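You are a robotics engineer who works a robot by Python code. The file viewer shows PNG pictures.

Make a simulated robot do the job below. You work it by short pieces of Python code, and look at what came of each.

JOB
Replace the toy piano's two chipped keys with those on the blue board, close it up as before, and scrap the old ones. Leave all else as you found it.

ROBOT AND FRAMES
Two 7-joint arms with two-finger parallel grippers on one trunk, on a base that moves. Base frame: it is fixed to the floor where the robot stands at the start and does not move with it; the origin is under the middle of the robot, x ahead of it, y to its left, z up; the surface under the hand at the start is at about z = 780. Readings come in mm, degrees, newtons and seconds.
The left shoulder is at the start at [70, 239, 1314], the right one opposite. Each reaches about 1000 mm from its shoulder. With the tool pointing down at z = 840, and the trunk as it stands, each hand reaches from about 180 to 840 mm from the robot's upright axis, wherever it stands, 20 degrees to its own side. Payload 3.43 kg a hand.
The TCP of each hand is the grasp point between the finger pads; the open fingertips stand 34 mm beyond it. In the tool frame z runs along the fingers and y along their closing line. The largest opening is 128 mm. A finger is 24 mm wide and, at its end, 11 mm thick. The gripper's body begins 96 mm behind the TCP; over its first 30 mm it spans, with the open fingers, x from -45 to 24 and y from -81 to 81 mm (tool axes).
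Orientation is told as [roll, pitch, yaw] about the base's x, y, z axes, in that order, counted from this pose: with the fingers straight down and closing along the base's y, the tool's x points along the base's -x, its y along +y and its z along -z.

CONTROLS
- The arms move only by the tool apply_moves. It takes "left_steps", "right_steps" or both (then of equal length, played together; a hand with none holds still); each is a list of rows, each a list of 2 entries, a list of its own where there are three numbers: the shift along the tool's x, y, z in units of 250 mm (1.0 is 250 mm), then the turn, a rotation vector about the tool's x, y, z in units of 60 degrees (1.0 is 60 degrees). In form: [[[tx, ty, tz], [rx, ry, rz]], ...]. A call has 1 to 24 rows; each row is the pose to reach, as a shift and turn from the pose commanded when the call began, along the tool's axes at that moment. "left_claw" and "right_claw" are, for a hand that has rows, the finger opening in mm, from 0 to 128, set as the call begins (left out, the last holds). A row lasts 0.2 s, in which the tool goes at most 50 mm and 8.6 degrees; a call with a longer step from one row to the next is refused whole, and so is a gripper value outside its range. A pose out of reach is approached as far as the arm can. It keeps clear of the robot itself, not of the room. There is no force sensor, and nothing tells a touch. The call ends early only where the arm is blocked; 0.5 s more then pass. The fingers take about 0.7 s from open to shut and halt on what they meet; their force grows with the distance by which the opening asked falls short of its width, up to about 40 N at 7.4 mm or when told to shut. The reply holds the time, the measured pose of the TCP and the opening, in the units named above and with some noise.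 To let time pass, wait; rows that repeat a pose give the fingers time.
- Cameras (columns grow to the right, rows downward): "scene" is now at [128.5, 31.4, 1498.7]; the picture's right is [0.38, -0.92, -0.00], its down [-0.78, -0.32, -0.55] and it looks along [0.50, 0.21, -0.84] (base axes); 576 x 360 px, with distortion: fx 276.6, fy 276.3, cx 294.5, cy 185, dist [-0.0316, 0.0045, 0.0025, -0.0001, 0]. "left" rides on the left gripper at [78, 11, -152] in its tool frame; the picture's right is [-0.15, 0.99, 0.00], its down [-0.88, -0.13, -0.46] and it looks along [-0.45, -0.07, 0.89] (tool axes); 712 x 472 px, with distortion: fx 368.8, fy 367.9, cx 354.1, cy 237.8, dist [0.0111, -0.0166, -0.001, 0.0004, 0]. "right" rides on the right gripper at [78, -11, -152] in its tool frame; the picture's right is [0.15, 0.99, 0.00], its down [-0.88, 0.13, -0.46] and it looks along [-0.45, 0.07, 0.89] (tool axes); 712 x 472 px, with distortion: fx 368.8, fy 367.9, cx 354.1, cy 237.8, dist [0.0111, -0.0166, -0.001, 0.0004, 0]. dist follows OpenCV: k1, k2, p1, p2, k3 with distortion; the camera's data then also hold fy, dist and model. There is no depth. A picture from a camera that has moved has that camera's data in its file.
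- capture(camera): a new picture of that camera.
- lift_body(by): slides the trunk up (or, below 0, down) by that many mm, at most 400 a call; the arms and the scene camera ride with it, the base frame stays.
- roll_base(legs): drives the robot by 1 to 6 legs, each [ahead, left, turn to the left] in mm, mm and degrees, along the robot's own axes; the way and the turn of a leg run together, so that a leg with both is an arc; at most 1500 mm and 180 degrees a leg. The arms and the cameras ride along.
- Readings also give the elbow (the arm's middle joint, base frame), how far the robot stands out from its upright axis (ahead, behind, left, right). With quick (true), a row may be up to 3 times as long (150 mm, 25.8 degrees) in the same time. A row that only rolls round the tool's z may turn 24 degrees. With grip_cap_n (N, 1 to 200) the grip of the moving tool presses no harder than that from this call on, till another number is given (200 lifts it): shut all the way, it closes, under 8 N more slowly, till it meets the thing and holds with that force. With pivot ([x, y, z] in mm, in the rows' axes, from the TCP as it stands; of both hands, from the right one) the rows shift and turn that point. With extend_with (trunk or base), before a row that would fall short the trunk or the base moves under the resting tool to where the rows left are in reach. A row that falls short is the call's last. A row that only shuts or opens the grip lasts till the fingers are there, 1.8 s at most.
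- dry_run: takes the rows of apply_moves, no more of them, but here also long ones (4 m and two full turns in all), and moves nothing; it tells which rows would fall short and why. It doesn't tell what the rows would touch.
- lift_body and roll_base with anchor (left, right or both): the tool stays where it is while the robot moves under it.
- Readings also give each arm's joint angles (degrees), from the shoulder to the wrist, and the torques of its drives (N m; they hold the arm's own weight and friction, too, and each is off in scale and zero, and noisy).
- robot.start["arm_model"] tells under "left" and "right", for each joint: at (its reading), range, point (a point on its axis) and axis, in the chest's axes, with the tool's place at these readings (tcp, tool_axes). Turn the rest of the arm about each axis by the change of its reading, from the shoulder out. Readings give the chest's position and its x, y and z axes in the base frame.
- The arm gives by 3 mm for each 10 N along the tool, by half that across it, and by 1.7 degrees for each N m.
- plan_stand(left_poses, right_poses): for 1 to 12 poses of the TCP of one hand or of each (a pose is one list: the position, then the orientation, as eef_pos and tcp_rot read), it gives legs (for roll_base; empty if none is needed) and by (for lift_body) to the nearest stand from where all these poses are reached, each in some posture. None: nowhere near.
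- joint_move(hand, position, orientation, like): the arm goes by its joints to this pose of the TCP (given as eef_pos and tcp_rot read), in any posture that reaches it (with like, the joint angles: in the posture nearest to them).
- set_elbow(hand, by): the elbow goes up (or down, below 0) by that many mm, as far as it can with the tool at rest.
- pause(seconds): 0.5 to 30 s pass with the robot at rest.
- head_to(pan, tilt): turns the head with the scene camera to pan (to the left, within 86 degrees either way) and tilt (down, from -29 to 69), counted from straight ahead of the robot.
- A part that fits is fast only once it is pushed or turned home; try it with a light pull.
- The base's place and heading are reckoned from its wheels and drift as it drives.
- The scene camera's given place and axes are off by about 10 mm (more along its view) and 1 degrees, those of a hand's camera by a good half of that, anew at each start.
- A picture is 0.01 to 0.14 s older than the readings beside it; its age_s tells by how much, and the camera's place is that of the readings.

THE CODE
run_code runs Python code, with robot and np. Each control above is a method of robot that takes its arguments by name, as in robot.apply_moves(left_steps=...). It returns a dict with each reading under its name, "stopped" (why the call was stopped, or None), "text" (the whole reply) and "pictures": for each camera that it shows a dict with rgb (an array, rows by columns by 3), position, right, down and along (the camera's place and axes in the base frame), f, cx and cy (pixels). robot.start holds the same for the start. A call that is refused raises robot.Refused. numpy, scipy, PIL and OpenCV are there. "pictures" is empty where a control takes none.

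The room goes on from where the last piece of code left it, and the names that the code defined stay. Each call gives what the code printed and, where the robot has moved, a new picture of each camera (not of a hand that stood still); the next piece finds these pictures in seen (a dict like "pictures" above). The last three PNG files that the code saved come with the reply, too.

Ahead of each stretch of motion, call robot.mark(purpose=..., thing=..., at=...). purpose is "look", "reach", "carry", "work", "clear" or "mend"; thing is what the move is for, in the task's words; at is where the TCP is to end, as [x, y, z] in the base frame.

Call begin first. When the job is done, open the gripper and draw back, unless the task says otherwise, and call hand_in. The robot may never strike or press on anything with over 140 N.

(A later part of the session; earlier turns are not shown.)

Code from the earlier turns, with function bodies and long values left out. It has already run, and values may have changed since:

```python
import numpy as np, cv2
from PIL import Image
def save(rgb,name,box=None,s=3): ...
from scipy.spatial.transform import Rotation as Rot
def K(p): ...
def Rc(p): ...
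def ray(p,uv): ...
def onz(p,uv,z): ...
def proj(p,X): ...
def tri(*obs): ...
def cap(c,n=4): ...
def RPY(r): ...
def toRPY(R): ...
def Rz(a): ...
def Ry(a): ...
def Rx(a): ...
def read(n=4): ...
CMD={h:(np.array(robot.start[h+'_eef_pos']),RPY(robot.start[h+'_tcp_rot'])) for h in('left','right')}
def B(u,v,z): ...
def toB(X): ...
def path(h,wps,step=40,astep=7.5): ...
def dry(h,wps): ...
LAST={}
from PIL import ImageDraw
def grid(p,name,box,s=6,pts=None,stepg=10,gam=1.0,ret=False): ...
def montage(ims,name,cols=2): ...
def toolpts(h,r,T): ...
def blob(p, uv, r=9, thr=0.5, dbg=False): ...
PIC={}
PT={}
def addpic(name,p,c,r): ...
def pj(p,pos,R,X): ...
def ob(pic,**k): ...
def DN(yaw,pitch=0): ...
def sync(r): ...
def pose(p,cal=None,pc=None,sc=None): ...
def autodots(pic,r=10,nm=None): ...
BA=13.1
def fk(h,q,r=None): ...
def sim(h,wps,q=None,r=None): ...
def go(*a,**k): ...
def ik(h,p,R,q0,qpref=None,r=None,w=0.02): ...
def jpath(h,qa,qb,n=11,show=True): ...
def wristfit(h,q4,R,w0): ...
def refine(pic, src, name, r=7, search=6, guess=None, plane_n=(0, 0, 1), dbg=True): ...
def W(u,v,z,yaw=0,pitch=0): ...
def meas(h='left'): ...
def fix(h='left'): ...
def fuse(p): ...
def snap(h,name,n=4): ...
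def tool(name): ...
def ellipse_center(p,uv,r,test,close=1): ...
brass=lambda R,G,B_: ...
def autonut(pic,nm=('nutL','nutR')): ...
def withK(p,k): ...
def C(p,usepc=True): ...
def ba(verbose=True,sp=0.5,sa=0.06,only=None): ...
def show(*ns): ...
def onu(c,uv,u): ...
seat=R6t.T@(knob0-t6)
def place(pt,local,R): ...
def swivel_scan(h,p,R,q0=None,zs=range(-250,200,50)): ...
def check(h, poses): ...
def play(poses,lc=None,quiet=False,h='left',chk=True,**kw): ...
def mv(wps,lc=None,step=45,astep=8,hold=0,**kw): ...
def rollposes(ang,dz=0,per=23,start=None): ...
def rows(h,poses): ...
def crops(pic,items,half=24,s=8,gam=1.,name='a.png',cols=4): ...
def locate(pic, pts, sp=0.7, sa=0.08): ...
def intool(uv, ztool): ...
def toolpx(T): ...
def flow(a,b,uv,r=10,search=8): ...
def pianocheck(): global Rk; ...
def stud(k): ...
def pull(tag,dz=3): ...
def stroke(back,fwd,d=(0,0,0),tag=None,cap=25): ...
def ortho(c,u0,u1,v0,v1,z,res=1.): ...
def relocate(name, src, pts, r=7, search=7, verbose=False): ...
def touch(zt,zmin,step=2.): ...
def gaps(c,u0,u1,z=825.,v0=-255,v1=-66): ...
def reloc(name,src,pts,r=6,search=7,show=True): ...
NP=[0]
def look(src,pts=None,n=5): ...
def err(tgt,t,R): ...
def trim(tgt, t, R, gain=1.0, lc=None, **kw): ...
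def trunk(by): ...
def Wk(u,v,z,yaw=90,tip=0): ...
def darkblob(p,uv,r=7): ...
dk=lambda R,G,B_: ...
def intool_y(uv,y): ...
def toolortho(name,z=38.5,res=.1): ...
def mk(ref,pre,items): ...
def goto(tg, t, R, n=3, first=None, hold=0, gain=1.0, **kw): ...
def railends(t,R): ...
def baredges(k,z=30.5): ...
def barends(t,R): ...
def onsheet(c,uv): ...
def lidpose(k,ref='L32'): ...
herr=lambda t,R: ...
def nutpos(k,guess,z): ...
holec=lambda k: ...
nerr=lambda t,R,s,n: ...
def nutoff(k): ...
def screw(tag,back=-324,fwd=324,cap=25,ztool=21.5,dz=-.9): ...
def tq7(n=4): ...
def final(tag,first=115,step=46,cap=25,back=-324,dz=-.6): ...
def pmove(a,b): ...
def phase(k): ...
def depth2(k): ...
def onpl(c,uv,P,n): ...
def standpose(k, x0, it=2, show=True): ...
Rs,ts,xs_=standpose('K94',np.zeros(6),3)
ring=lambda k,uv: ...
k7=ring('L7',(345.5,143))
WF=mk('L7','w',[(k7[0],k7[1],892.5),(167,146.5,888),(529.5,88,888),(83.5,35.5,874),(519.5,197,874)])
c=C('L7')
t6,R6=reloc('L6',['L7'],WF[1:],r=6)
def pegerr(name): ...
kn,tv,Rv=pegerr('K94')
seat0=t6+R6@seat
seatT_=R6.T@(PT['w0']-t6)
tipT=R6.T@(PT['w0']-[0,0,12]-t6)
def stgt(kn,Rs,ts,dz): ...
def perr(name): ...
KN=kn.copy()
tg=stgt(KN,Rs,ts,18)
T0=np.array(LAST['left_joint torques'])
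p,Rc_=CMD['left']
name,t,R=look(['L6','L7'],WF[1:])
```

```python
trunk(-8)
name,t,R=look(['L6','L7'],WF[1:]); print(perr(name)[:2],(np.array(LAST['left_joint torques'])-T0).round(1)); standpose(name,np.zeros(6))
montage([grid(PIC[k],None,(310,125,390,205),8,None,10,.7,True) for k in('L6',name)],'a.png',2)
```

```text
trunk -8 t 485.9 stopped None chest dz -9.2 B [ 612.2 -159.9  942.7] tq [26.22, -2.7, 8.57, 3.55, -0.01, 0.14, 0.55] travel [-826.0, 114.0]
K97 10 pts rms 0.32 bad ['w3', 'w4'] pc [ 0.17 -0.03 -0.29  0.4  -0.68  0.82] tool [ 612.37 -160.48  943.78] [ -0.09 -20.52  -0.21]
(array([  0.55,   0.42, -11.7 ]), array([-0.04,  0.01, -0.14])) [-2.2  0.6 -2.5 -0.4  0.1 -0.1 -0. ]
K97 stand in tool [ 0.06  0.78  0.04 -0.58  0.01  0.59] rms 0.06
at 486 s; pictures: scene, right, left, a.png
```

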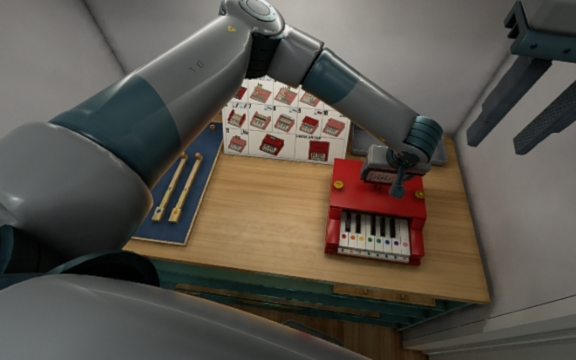

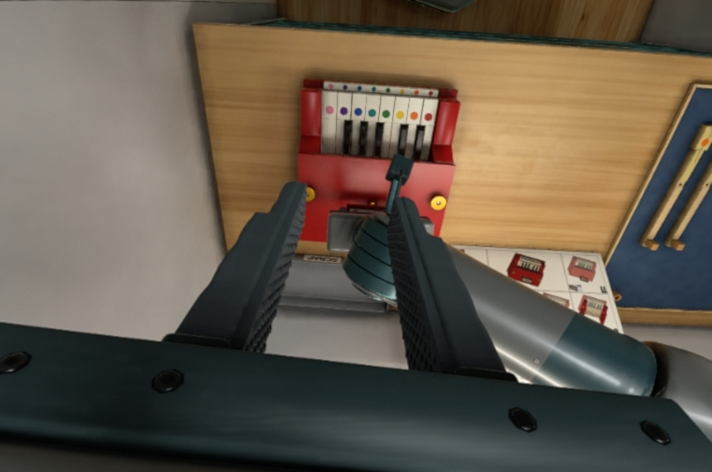

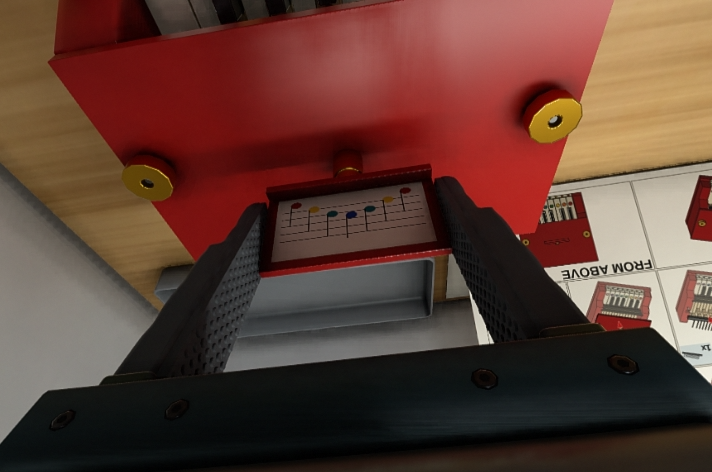

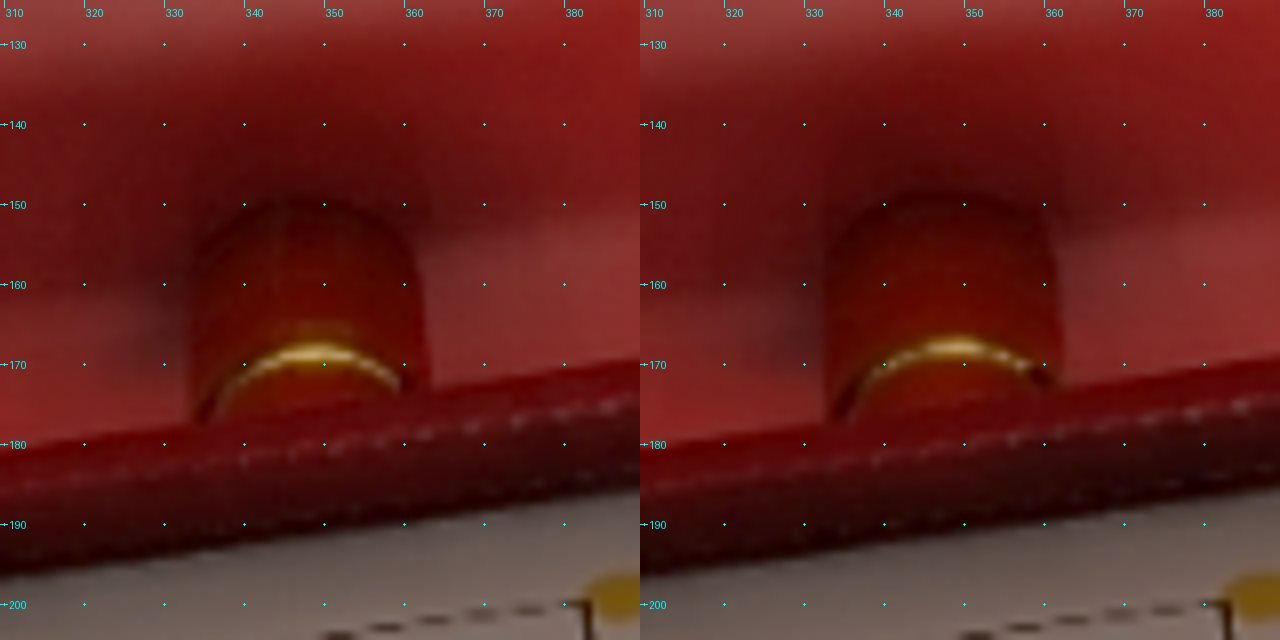

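```python
robot.mark(purpose="clear",thing="music stand",at=[float(x) for x in B(594,-161,1005)])
play([CMD['left']],lc=110,quiet=True)
p,Rc_=CMD['left']
mv([(p-Rc_[:,2]*30+[0,0,2],Rc_),(p-Rc_[:,2]*58+[0,0,11],Rc_)],step=25)
snap('left','K98',5); NP[0]=98
montage([Image.fromarray(PIC[k]['rgb']) for k in('L4','K98')],'a.png',2)
for k in('L4','K98'):
    t,R=tool(k); Rs_,ts_,_=standpose(k,np.r_[0,0,0,R.T@(t6-t)],3); print(k,toB(t+R@ts_).round(1),toRPY(Rz(-BA)@R@Rs_).round(2))
grid(PIC['K98'],'b.png',(150,200,480,330),5,None,10,.7)
grid(PIC['K83'],'c.png',(560,0,712,240),5,None,10,.7)
```

```text
t 488.0 B [ 593.3 -159.1 1006.4] rpy [0.0, -20.6, 12.6] err [ 1.3  2.9 -1. ] [-0.   0.  -0.1] gap 109.6 q [91.5, 6.9, -110.4, 102.8, -113.3, 77.7, -65.5] elb [ 578.  151. 1344.] tq [28.75, -3.2, 10.65, 3.81, 0.0, 0.26, 0.68]
L4 stand in tool [ 0.27 -0.17 -0.09  8.1   0.72 62.3 ] rms 0.1
L4 [ 612.  -161.7  943.6] [ -0.12 -20.25  -0.15]
K98 stand in tool [ 1.700e-01  4.800e-01  6.000e-02  3.580e+00 -5.700e-01  6.573e+01] rms 0.1
K98 [ 613.  -159.9  943.1] [ -0.13 -20.08  -0.54]
at 488 s; pictures: scene, left, a.png, b.png, c.png
```

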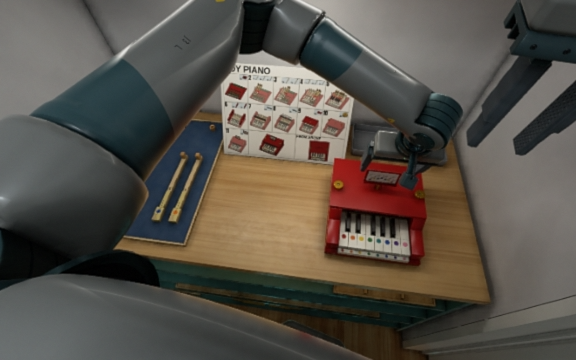

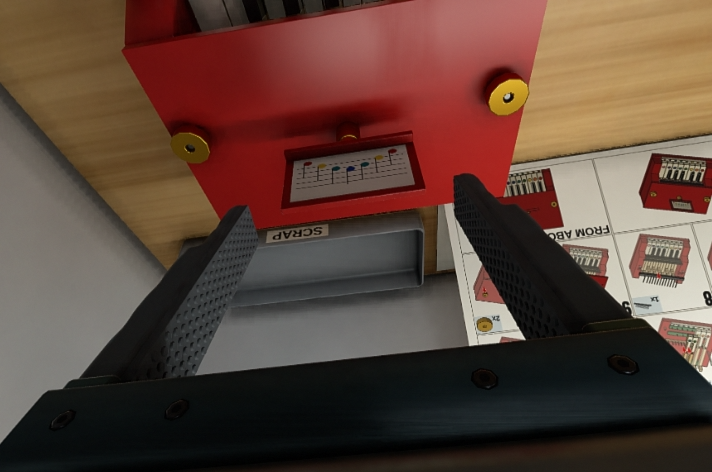

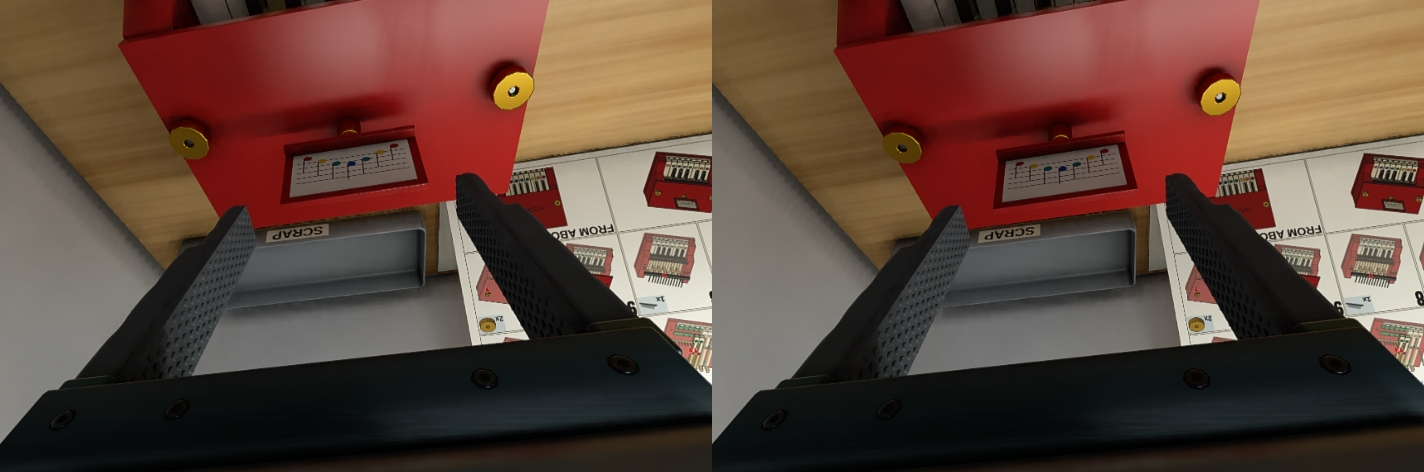

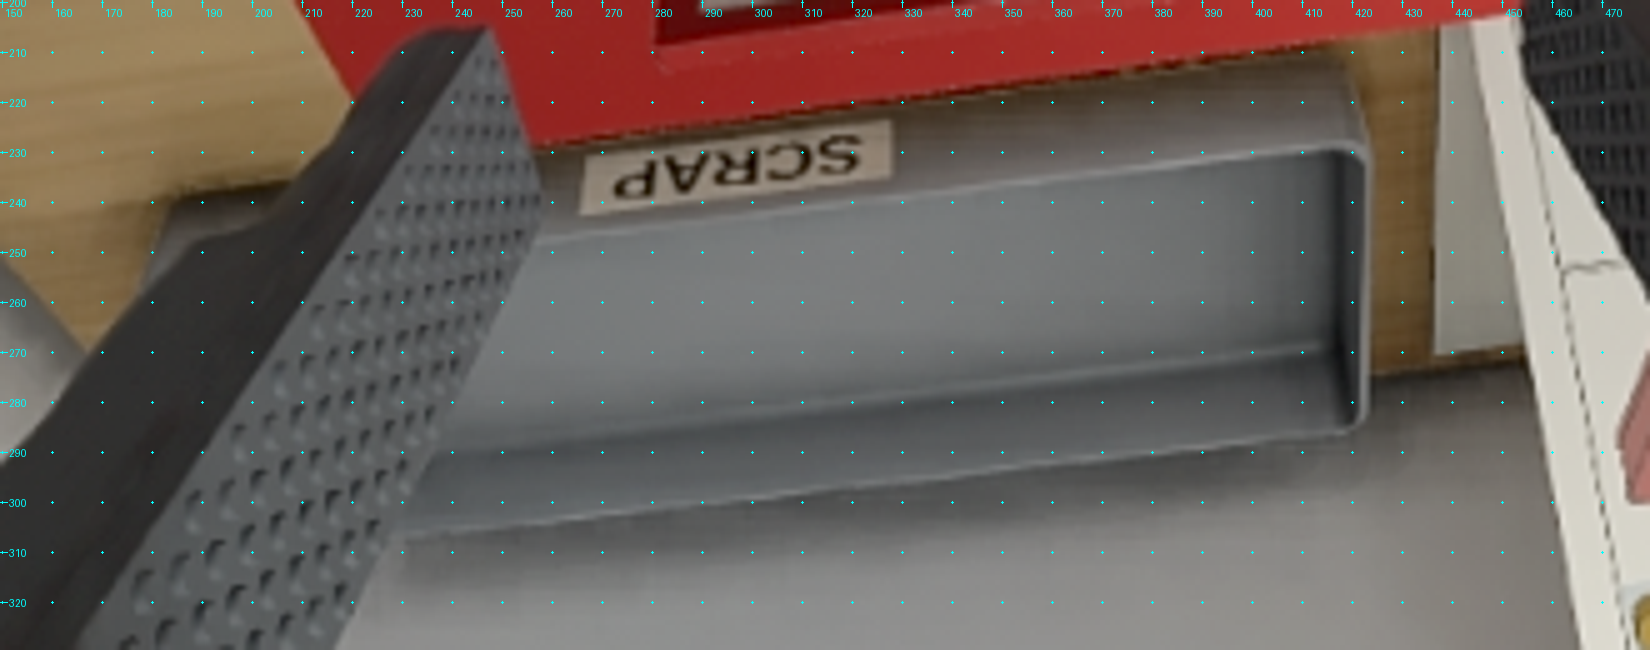

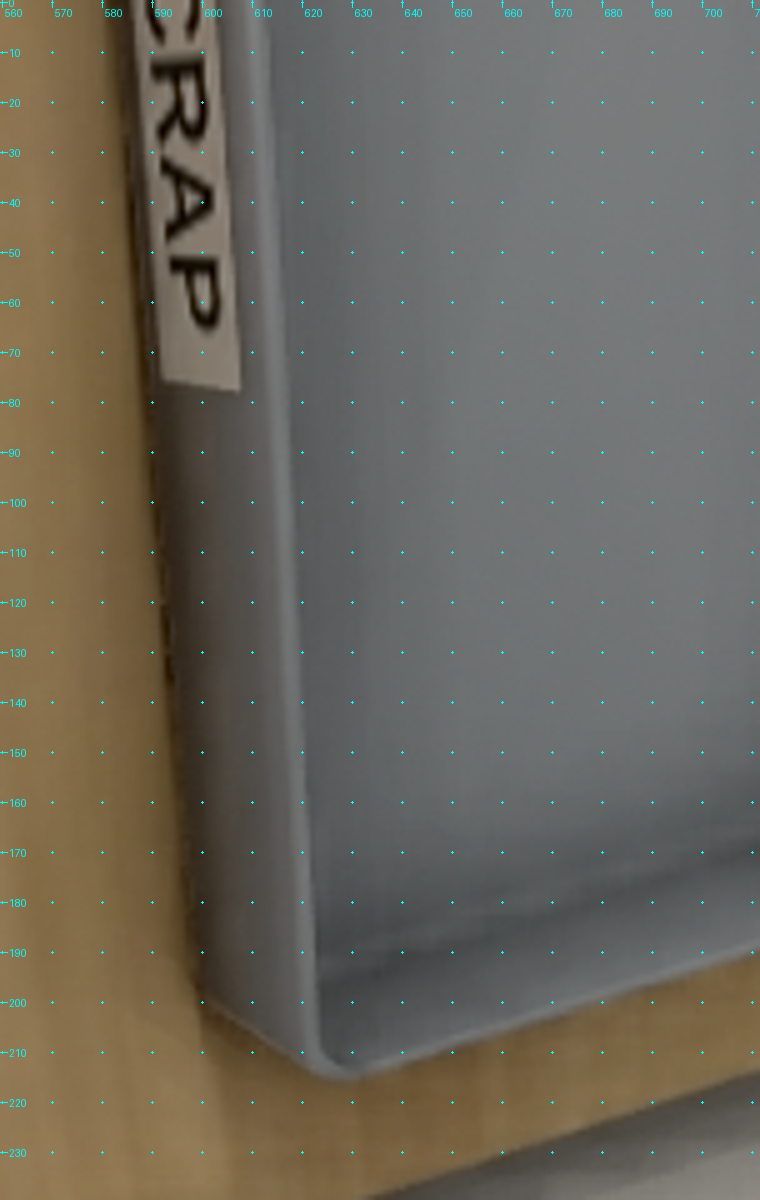

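```python
for z in(808,814,820):
    print(z,'K98',[toB(onz(C('K98'),np.array(uv,float),z)).round() for uv in((423,228.5),(422,285.5),(258,247.5),(231,307))],'K83',[toB(onz(C('K83'),np.array(uv,float),z)).round() for uv in((622.5,217),(612,0),(711,188))],'K18',[toB(onz(C('K18'),np.array(uv,float),z)).round() for uv in((232,310),(96,326),(120,0))])
ims=[Image.fromarray(ortho(C(k),700,1000,-450,-20,814,.7)) for k in('K98','K18','K83','L35','K68','K56')]
for im in ims:
    d=ImageDraw.Draw(im)
    for u in range(700,1001,50): d.line([(0,(1000-u)/.7),(8,(1000-u)/.7)],fill=(0,255,255)); d.text((10,(1000-u)/.7-5),str(u),fill=(0,255,255))
    for v in range(-450,-20,50): d.line([((-20-v)/.7,0),((-20-v)/.7,8)],fill=(0,255,255)); d.text(((-20-v)/.7,10),str(v),fill=(0,255,255))
montage(ims,'a.png',3)
```

```text
808 K98 [array([814., -94., 808.]), array([943., -97., 808.]), array([ 807., -306.,  808.]), array([ 936., -395.,  808.])] K83 [array([ 802., -416.,  808.]), array([ 806., -243.,  808.]), array([ 874., -417.,  808.])] K18 [array([810., -89., 808.]), array([938., -90., 808.]), array([ 804., -321.,  808.])]
814 K98 [array([808., -95., 814.]), array([934., -98., 814.]), array([ 800., -303.,  814.]), array([ 926., -391.,  814.])] K83 [array([ 798., -412.,  814.]), array([ 803., -243.,  814.]), array([ 869., -412.,  814.])] K18 [array([807., -93., 814.]), array([932., -94., 814.]), array([ 800., -320.,  814.])]
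820 K98 [array([801., -96., 820.]), array([924., -99., 820.]), array([ 794., -300.,  820.]), array([ 917., -386.,  820.])] K83 [array([ 795., -407.,  820.]), array([ 799., -242.,  820.]), array([ 864., -408.,  820.])] K18 [array([803., -98., 820.]), array([925., -99., 820.]), array([ 797., -319.,  820.])]
at 488 s; pictures: a.png
```

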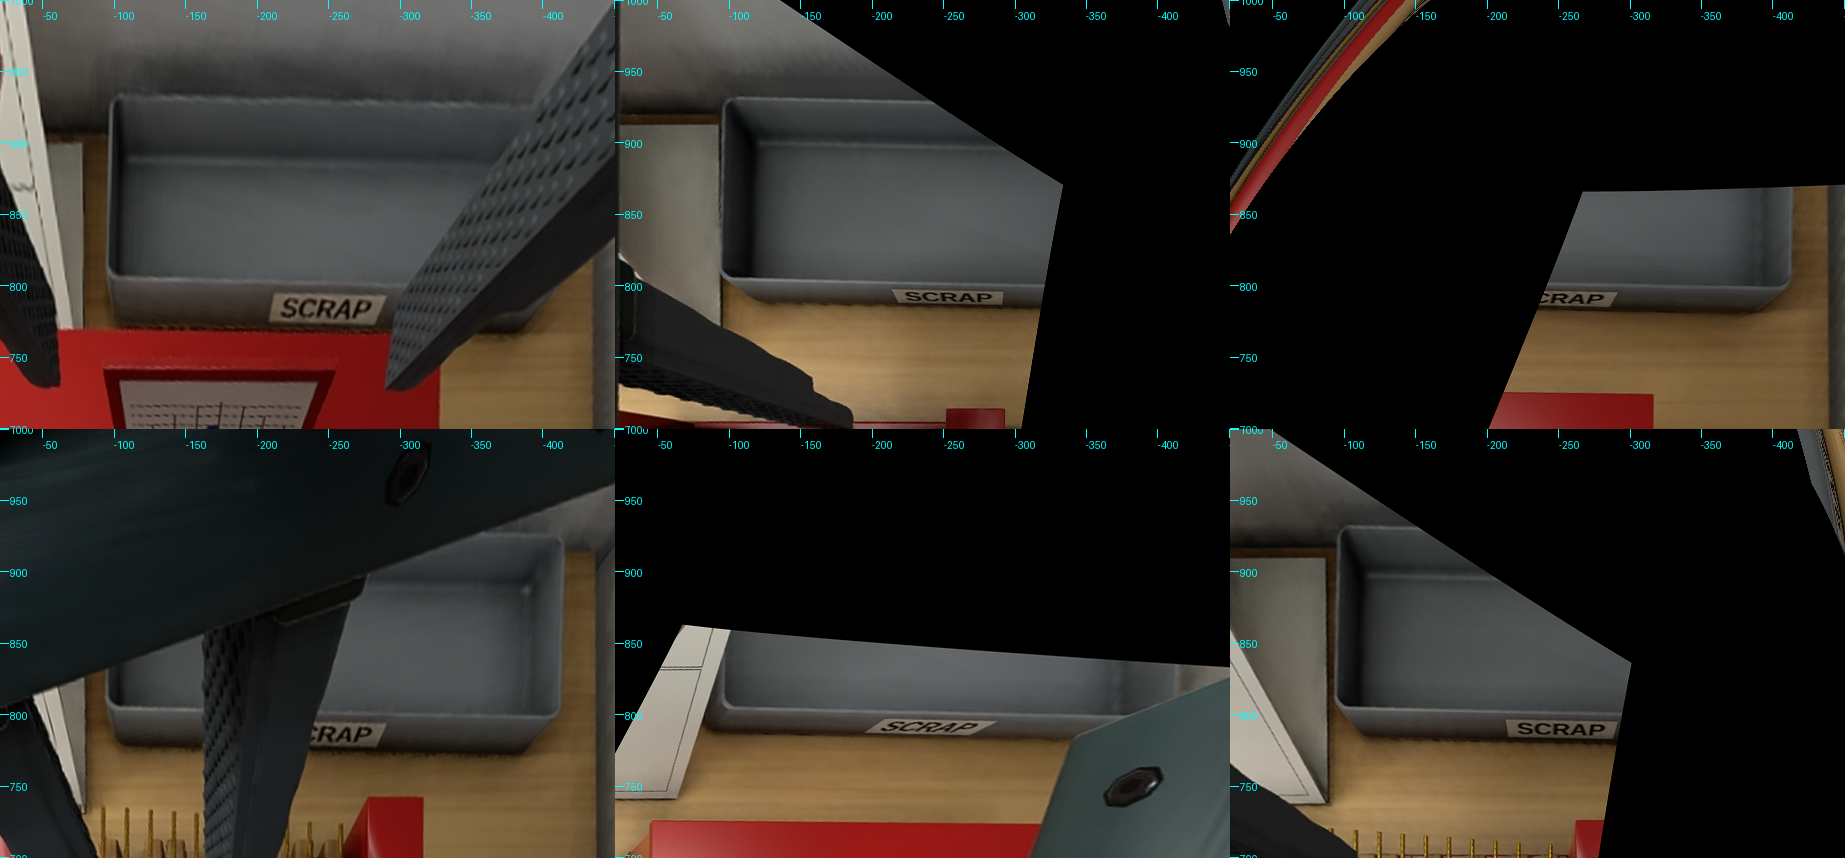

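```python
c=C('B10')
for nm,hm,ho in(('orange',(326.5,119.5),(597.5,73.5)),('blue',(351.5,226),(589,175.5))):
    a=toB(onz(c,np.array(hm,float),827.5)); b=toB(onz(c,ellipse_center(PIC['B10'],ho,9,dk)[0],802)); print(nm,a.round(1),b.round(1),np.degrees(np.arctan2(a[1]-b[1],a[0]-b[0])).round(2))
TILT=30
def keygrip(u,v,ztop,yaw,back=0,up=0):
    # TCP for a grip on the hammer at (u,v) of a key whose top is at ztop
    R=W(0,0,0,yaw,TILT)[1]; return (B(u,v,ztop+15+up)-R[:,2]*(26.5+back),R)
g=keygrip(700.8,419,802,90); print(toB(g[0]),toB(g[1][:,2]),toB(g[0]+34*g[1][:,2]))
g2=keygrip(862,-153,797,178.7); print(toB(g2[0]),toB(g2[1][:,2]))
fix()
wp=[W(610,-20,1010,25,-5),W(680,330,960,75,20),keygrip(700.8,419,802,90,50)]
sim('left',wp+[g])
def simpath(wps,dz):
    old=CMD['left']; r=dict(LAST); r['chest position']=list(np.array(r['chest position'])+[0,0,dz]); sim('left',wps,r=r)
for dz in(0,-60,-110):
    print(dz); simpath(wp+[g,keygrip(700,419,802,90,0,90),keygrip(750,330,797,150,0,130),keygrip(753,200,797,178,0,130),keygrip(753,-120,797,178.7,0,130),keygrip(862,-153,797,178.7,0,-dz)][:] if False else wp+[g,keygrip(700,419,802,90,0,90),keygrip(750,330,797,150,0,130),keygrip(753,200,797,178,0,130),keygrip(753,-120,797,178.7,0,130),g2],dz)
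print(LAST['trunk travel left (down, up)'])
```

```text
orange [700.3 417.7 827.5] [574.2 420.3 802. ] -1.2
blue [697.7 469.3 827.5] [571.  471.1 802. ] -0.81
[700.8       432.25      839.9496732] [-5.98718102e-17 -5.00000000e-01 -8.66025404e-01] [700.8        415.25       810.50480947]
[ 848.75341043 -152.69939283  834.9496732 ] [ 0.4998713  -0.01134367 -0.8660254 ]
left elbow v extreme 566.0 worst swivel 570.0 miss 0.0 dist 704.0 q end [  61.   64.  -98.   57.  -46.   57. -106.]
0
left elbow v extreme 591.0 worst swivel 595.0 miss 0.0 dist 753.0 q end [  67.   -4. -100.   33. -127.   51.   68.]
-60
left elbow v extreme 601.0 worst swivel 603.0 miss 0.0 dist 731.0 q end [  73.    1. -101.   46. -126.   58.   73.]
-110
left elbow v extreme 607.0 worst swivel 608.0 miss 0.0 dist 715.0 q end [  77.    4. -101.   53. -123.   62.   75.]
[-826.0, 114.0]
at 488 s; pictures: none, as the robot has not moved
```

```python
s=robot.capture(camera='scene')['pictures']['scene']
rr=robot.capture(camera='right')['pictures']['right']
save(s['rgb'],'s.png',s=2); save(rr['rgb'],'r.png',s=1.7)
print(TILT, LAST['left_joint angles'], LAST['left_finger_gap'])
hover=keygrip(700.3,417.7,802,88.8,back=50)
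wp=[W(610,-20,1010,25,-5),W(680,330,960,75,20),hover]
sim('left',wp)
print(toB(hover[0]), toB(keygrip(700.3,417.7,802,88.8)[0]))
```

```text
30 [91.5, 6.9, -110.4, 102.8, -113.3, 77.7, -65.5] 109.6
left elbow v extreme 566.0 worst swivel 569.0 miss 0.0 dist 700.0 q end [  65.   67.  -98.   59.  -47.   62. -105.]
[701.10104756 455.94161114 883.25094339] [700.57748706 430.94709406 839.9496732 ]
at 488 s; pictures: s.png, r.png
```

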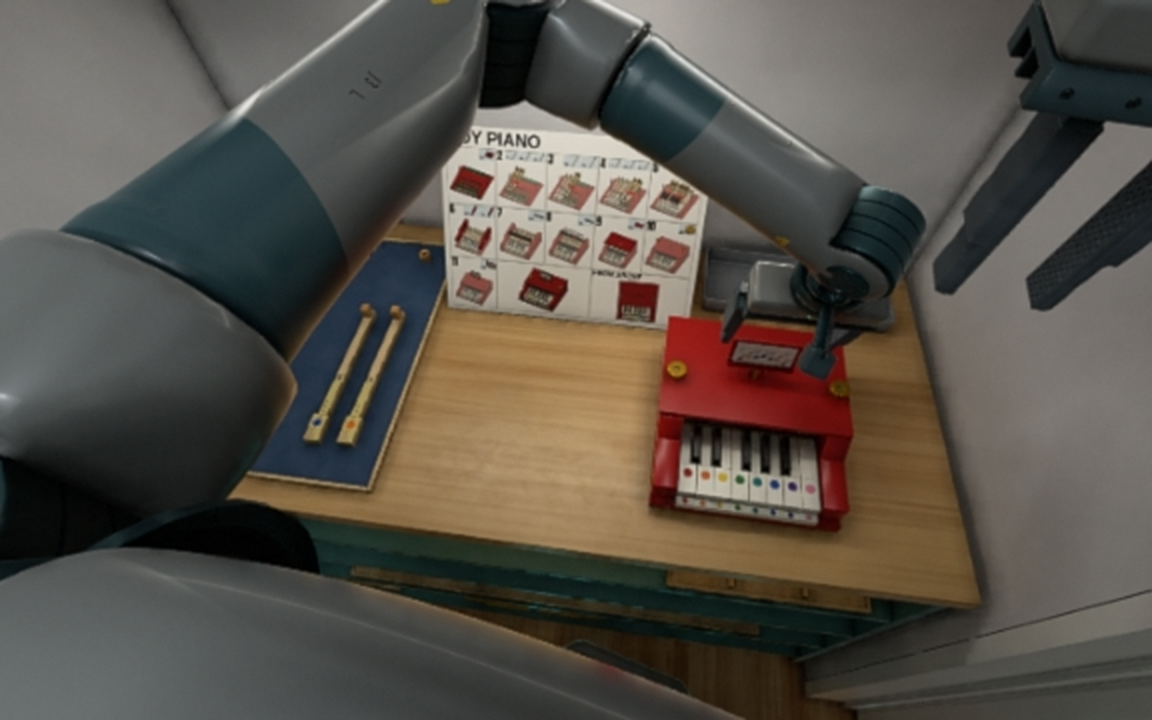

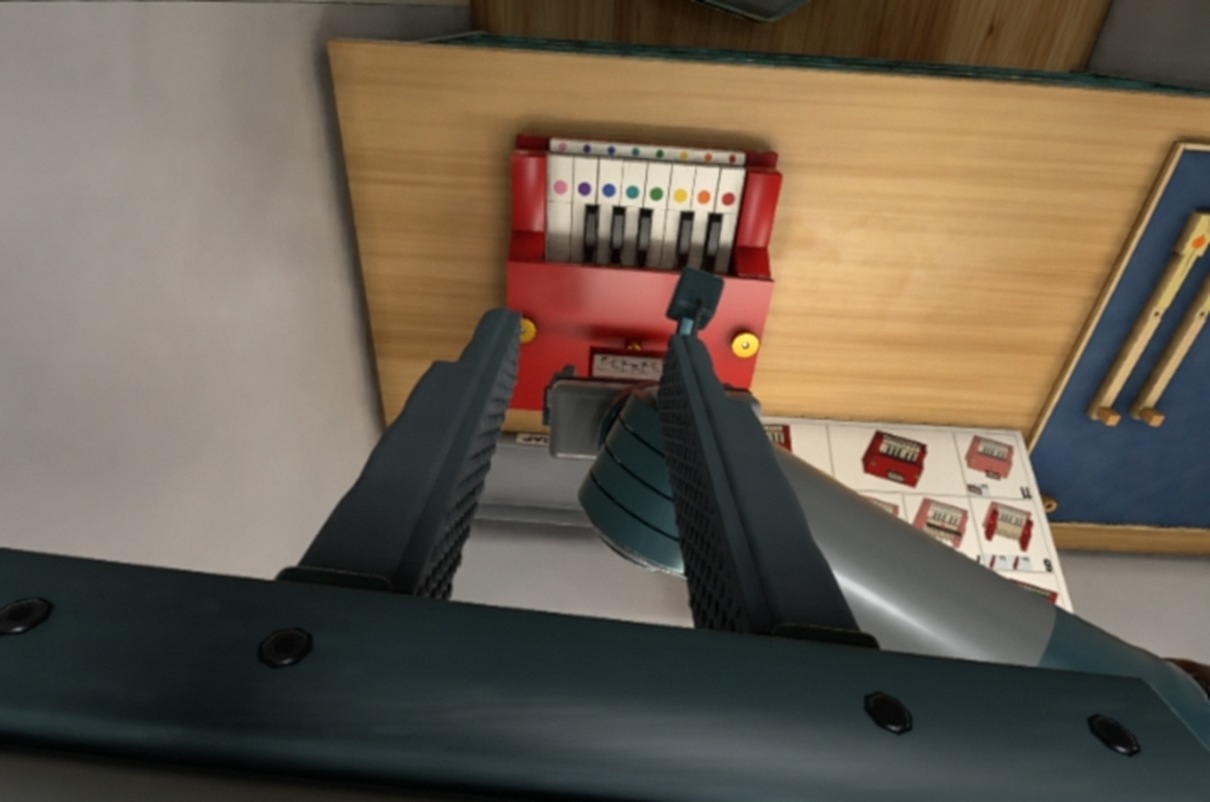

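```python
s0=robot.start['pictures']['scene']
save(s0['rgb'],'s0.png',s=2)
print(list(PIC.keys()))
a=grid(cap('scene',6),None,(150,100,250,240),s=6,ret=True)
b=grid(cap('right',6),None,(580,200,712,340),s=6,ret=True)
montage([a,b],'m.png')
```

```text
['S0', 'L0', 'R0', 'L1', 'R2', 'L2', 'S2', 'R3', 'R4', 'R5', 'L3', 'S3', 'L4', 'L5', 'L6', 'L7', 'R6', 'S4', 'L8', 'L9', 'L10', 'S5', 'L11', 'L12', 'L13', 'L14', 'L15', 'L16', 'L17', 'L18', 'L19', 'S6', 'R7', 'L20', 'N2o', 'N2c', 'N2e', 'Rtmp', 'pa', 'N2p', 'N3o', 'N3c', 'N3e', 'N3p', 'N4o', 'N4e', 'N4p', 'N5o', 'N5e', 'N5p', 'N5q', 'L21', 'S7', 'R8', 'L22', 'L23', 'L24', 'L25', 'M1e', 'M2o', 'M2e', 'M3o', 'M3e', 'M4o', 'M4e', 'M5o', 'M5e', 'M5p', 'L26', 'L27', 'L28', 'L29', 'L30', 'L31', 'S8', 'L32', 'L33', 'R9', 'S9', 'L34', 'L35', 'L36', 'L37', 'L38', 'L39', 'L40', 'L41', 'L42', 'R10', 'S10', 'L43', 'L44', 'L45', 'L46', 'L47', 'L48', 'L49', 'L50', 'L51', 'R11', 'S11', 'L52', 'L53', 'L54', 'S12', 'R12', 'L55', 'L56', 'L57', 'K1', 'K2', 'K3', 'K4', 'K5', 'R13', 'S13', 'B1', 'B2', 'B3', 'B4', 'B5', 'B6', 'B7', 'K6', 'K7', 'K8', 'K9', 'K10', 'K11', 'K12', 'K13', 'K14', 'K15', 'K16', 'K17', 'K18', 'B8', 'B9', 'B10', 'B11', 'B12', 'B13', 'B14', 'B15', 'B16', 'B17', 'K30', 'K31', 'K32', 'K33', 'K34', 'K35', 'K36', 'K37', 'K38', 'K39', 'K40', 'K41', 'K42', 'K43', 'K44', 'K45', 'K46', 'K47', 'K48', 'K49', 'T4', 'K50', 'K51', 'K52', 'K53', 'K54', 'K55', 'K56', 'K57', 'K58', 'K59', 'K60', 'K61', 'K62', 'K63', 'K64', 'K65', 'K66', 'K67', 'K68', 'K69', 'K70', 'K71', 'K72', 'S1e', 'S2o', 'S2e', 'S3o', 'S3c', 'S3e', 'S4o', 'S4c', 'S4e', 'S5o', 'S5c', 'S5_115', 'S5_161', 'S5_207', 'S5_253', 'Rn1', 'S5_f0', 'Rn2', 'S5_f1', 'S5_f2', 'S5_f3', 'S5_f4', 'S5r', 'K80', 'K81', 'K82', 'K83', 'K84', 'K85', 'K86', 'K87', 'Rn3', 'U1e', 'U2o', 'U2c',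 'U2e', 'U3o', 'U3c', 'U3e', 'U4o', 'U4c', 'U4e', 'Rn4', 'U5o', 'U5_230', 'Rn5', 'U5_276', 'U5_298', 'U5_314', 'U5_330', 'U5r', 'K90', 'K91', 'K92', 'K93', 'K94', 'K95', 'K96', 'K97', 'K98']
at 488 s; pictures: s0.png, m.png
```

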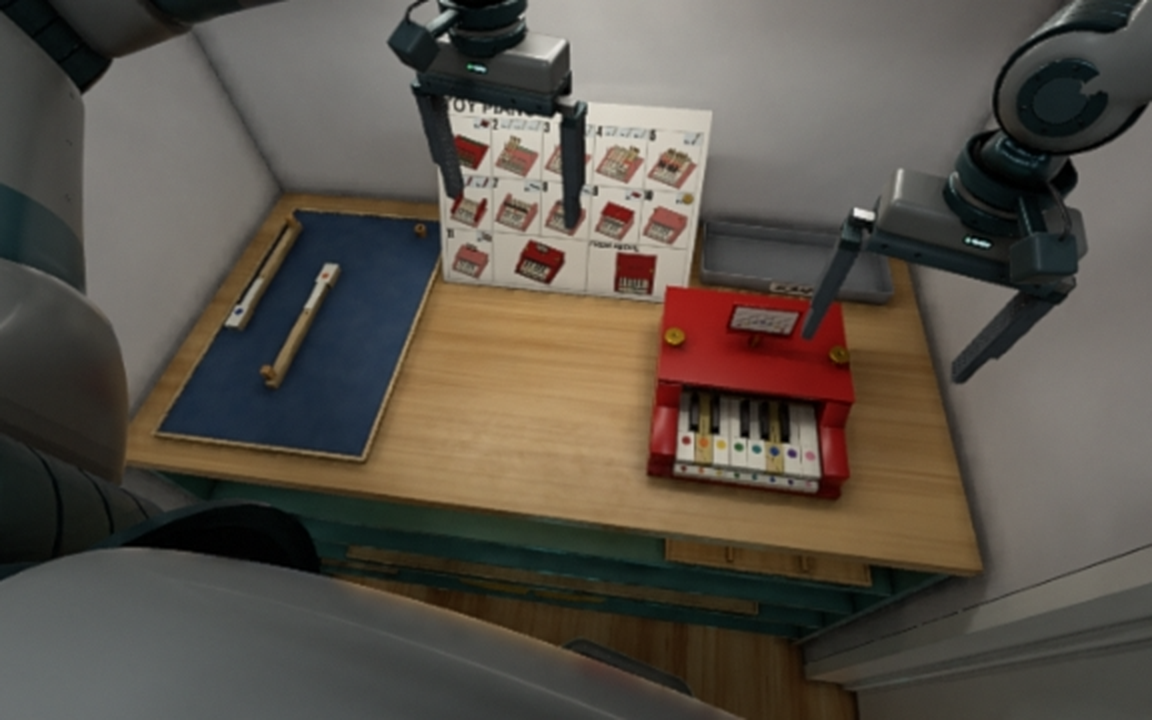

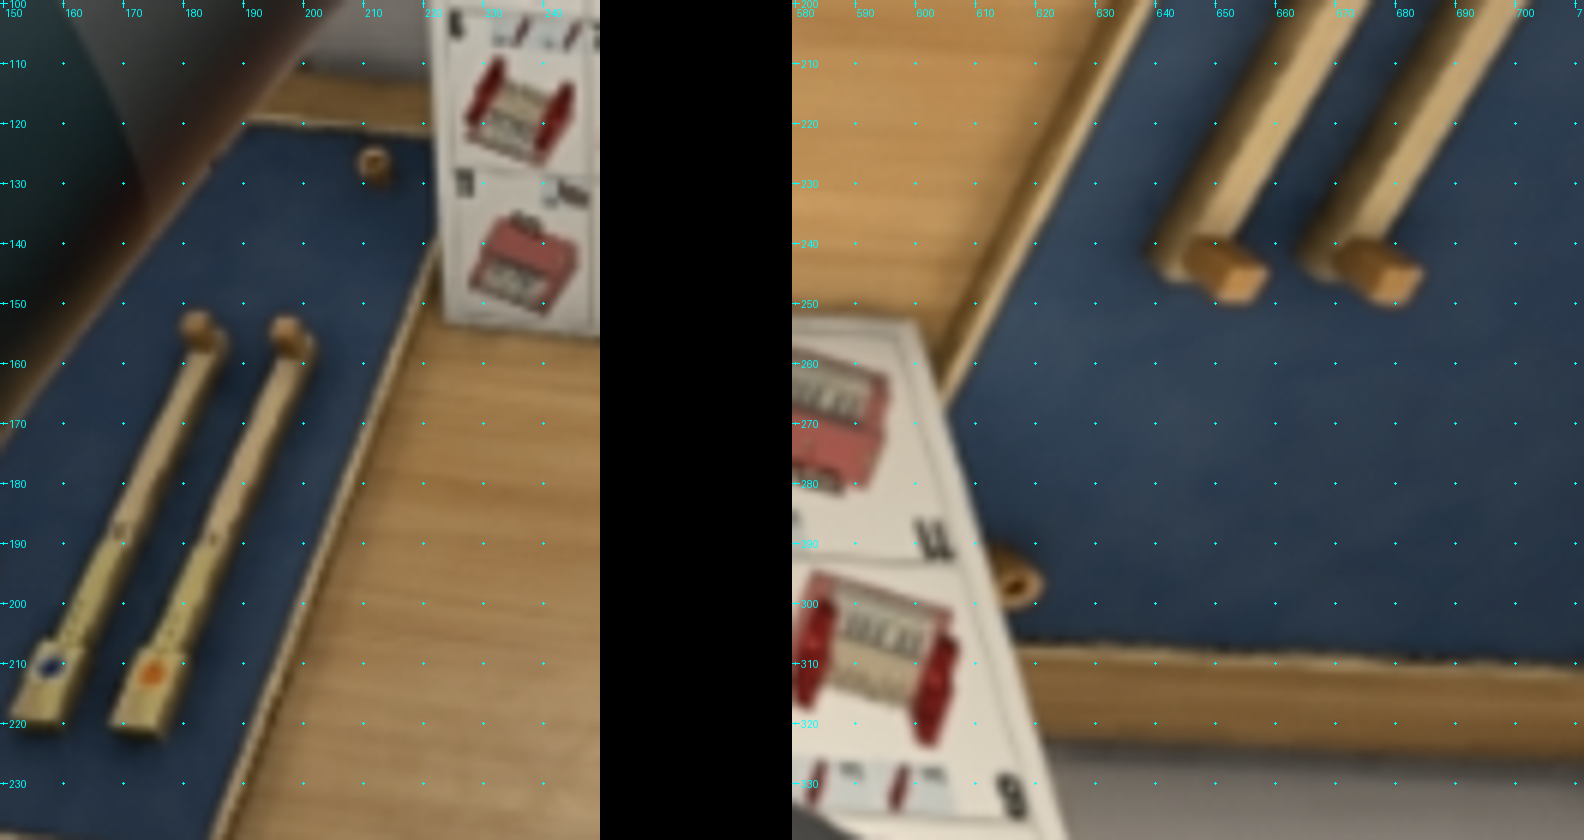

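```python
g=keygrip(700.3,417.7,802,88.8)
robot.mark(purpose='reach',thing='old chipped orange key',at=g[0].tolist())
mv(wp,lc=28,step=45,astep=8)
p=snap('left','K100')
c=C('K100')
pts=proj(c,[B(700.3,417.7,827),B(697.7,469.3,827)])
print(pts)
grid(p,'a.png',(0,0,712,472),s=2,pts=pts,stepg=50)
x,y=pts[0]
grid(p,'b.png',(x-60,y-50,x+60,y+50),s=8,pts=pts)
```

```text
t 492.2 B [701.  455.8 883.5] rpy [0.2, 30.4, 101.9] err [-0.1 -0.2  0.2] [-0.4  0.1 -0.1] gap 49.6 q [63.8, 68.1, -95.7, 60.8, -48.7, 62.2, -104.3] elb [ 409.  563. 1258.] tq [18.81, 8.16, 8.77, 3.49, 0.67, 0.12, 0.73]
[[349.72491601 181.81710969]
 [366.44439786 262.98928911]]
at 493 s; pictures: scene, left, a.png, b.png
```

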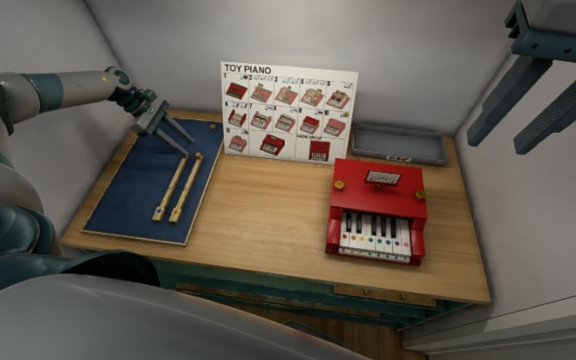

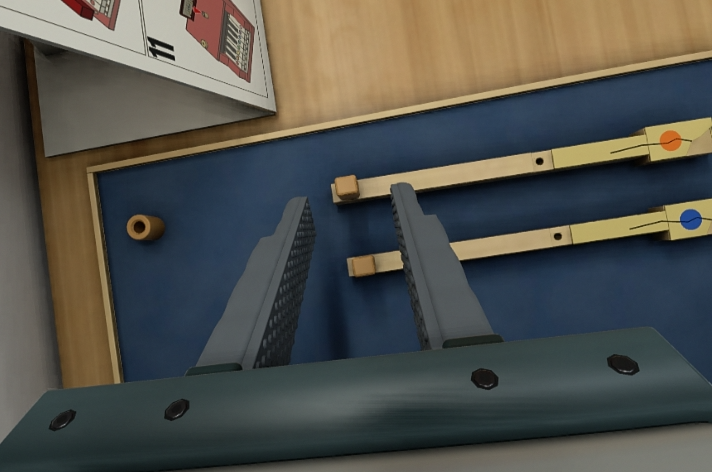

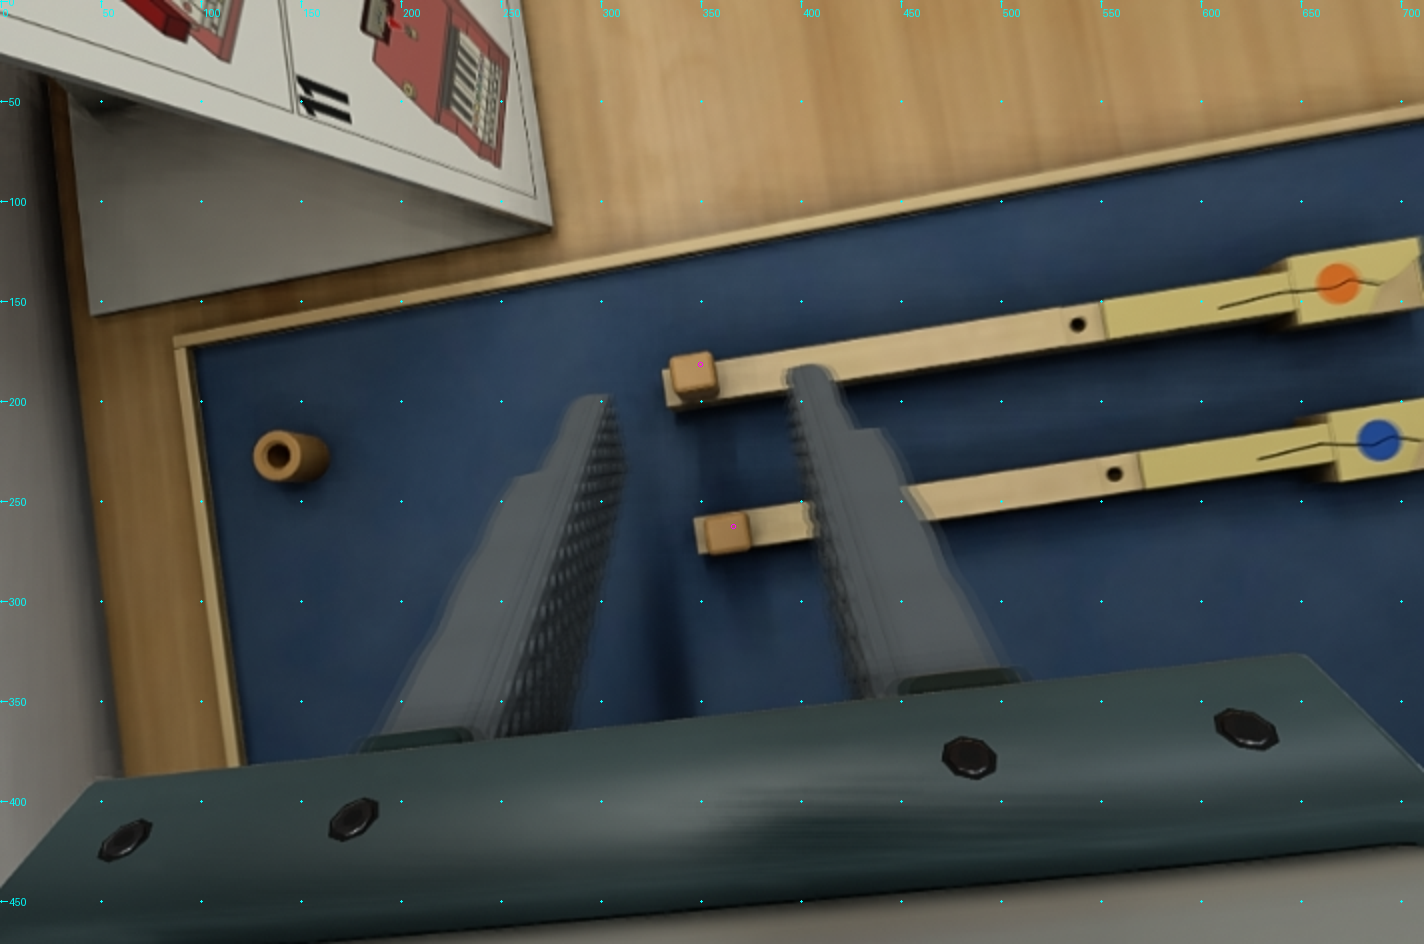

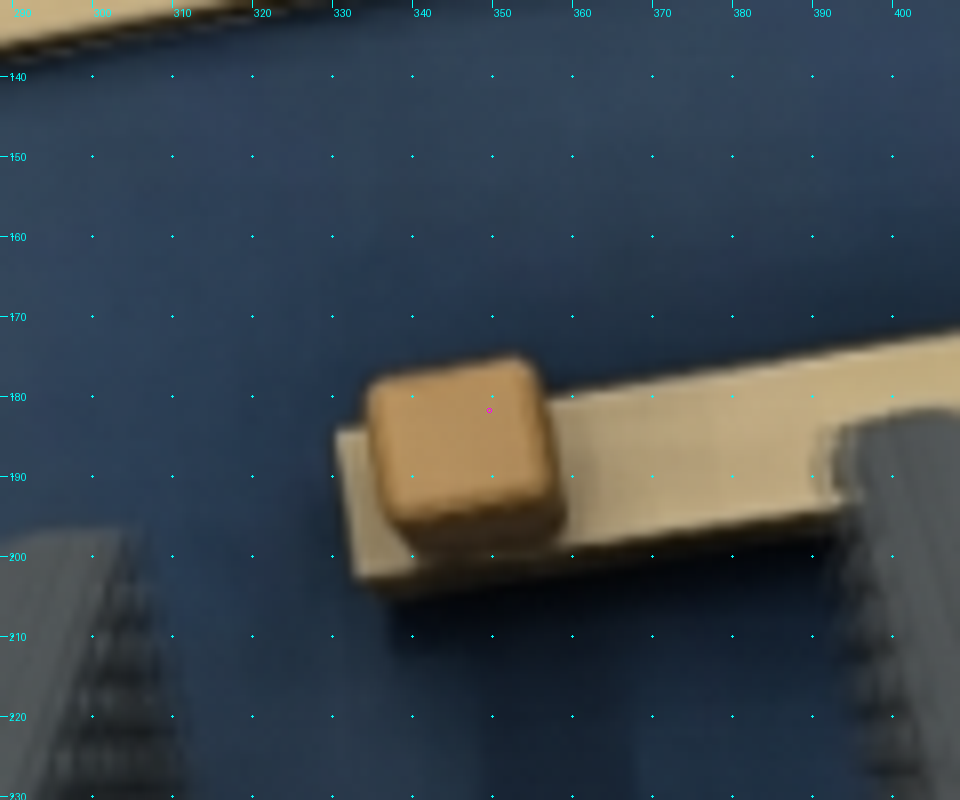

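```python
ho=toB(onz(c,(345.4,185.0),827)); hb=toB(onz(c,(363.0,266.0),827))
po=toB(onz(c,blob(p,(538.5,161.5),r=7),802)); pb=toB(onz(c,blob(p,(557,236.5),r=7),802))
print(ho,hb,po,pb)
print(np.degrees(np.arctan2(*(ho-po)[[1,0]])),np.degrees(np.arctan2(*(hb-pb)[[1,0]])), np.linalg.norm((ho-po)[:2]))
print(toB(onz(c,(331.6,193.4),802)), toB(onz(c,(709,136),802)))
x,y=pts[1]
grid(p,'b.png',(x-60,y-50,x+60,y+50),s=8,pts=pts)
t,R=tool('K100'); print(toB(t), err(hover,t,R))
print(robot.capture(camera='left')['text'][:1500])
```

```text
[703.27356584 419.23001818 827.        ] [700.08414535 470.81997109 827.        ] [575.42479115 420.44898604 802.        ] [572.32392185 471.43290031 802.        ]
-0.5462672440635005 -0.27487419138657876 127.85458565962263
[715.48708455 418.56153874 802.        ] [466.32551915 421.7902733  802.        ]
[700.49381799 455.85407189 883.48796829] (array([-0.60722957, -0.08753925,  0.2370249 ]), array([-0.29247312,  0.14662358, -0.09213698]))
taken
at 493 s; pictures: b.png
```

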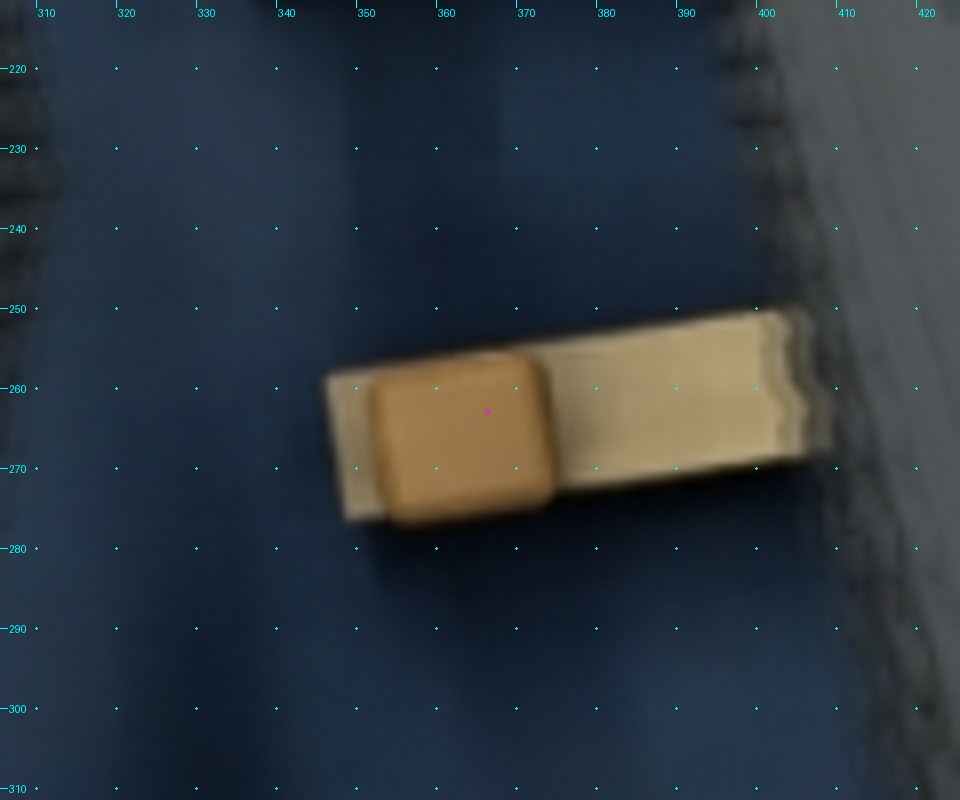

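```python
OR=(703.3,419.2,802,89.4); BL=(700.1,470.8,802,89.7)
d0=hover[0]-t   # offset between commanded and seen tool place
g=keygrip(*OR); g1=keygrip(*OR,back=22)
robot.mark(purpose='reach',thing='old chipped orange key',at=g[0].tolist())
play([(g1[0]+d0,g1[1]),((g1[0]+g[0])/2+d0,g[1]),(g[0]+d0,g[1])],lc=28,grip_cap_n=34)
p=snap('left','K101',2)
t,R=tool('K101'); print(err(g,t,R))
grid(p,'a.png',(270,120,450,270),s=6,pts=proj(C('K101'),[B(703.3,419.2,827)]))
```

```text
t 495.2 B [703.7 433.  839.9] rpy [0.1, 30.2, 102.5] err [-0.3  0.4  0.2] [-0.2  0.  -0.1] gap 28.7 q [61.4, 64.2, -98.1, 58.6, -46.1, 57.6, -105.5] elb [ 424.  547. 1237.] tq [20.18, 8.09, 8.93, 2.43, 0.62, 0.32, 0.75]
(array([-0.34571671,  0.75821076, -0.20981874]), array([-0.1929168 ,  0.15603306, -0.12419014]))
at 495 s; pictures: scene, left, a.png
```

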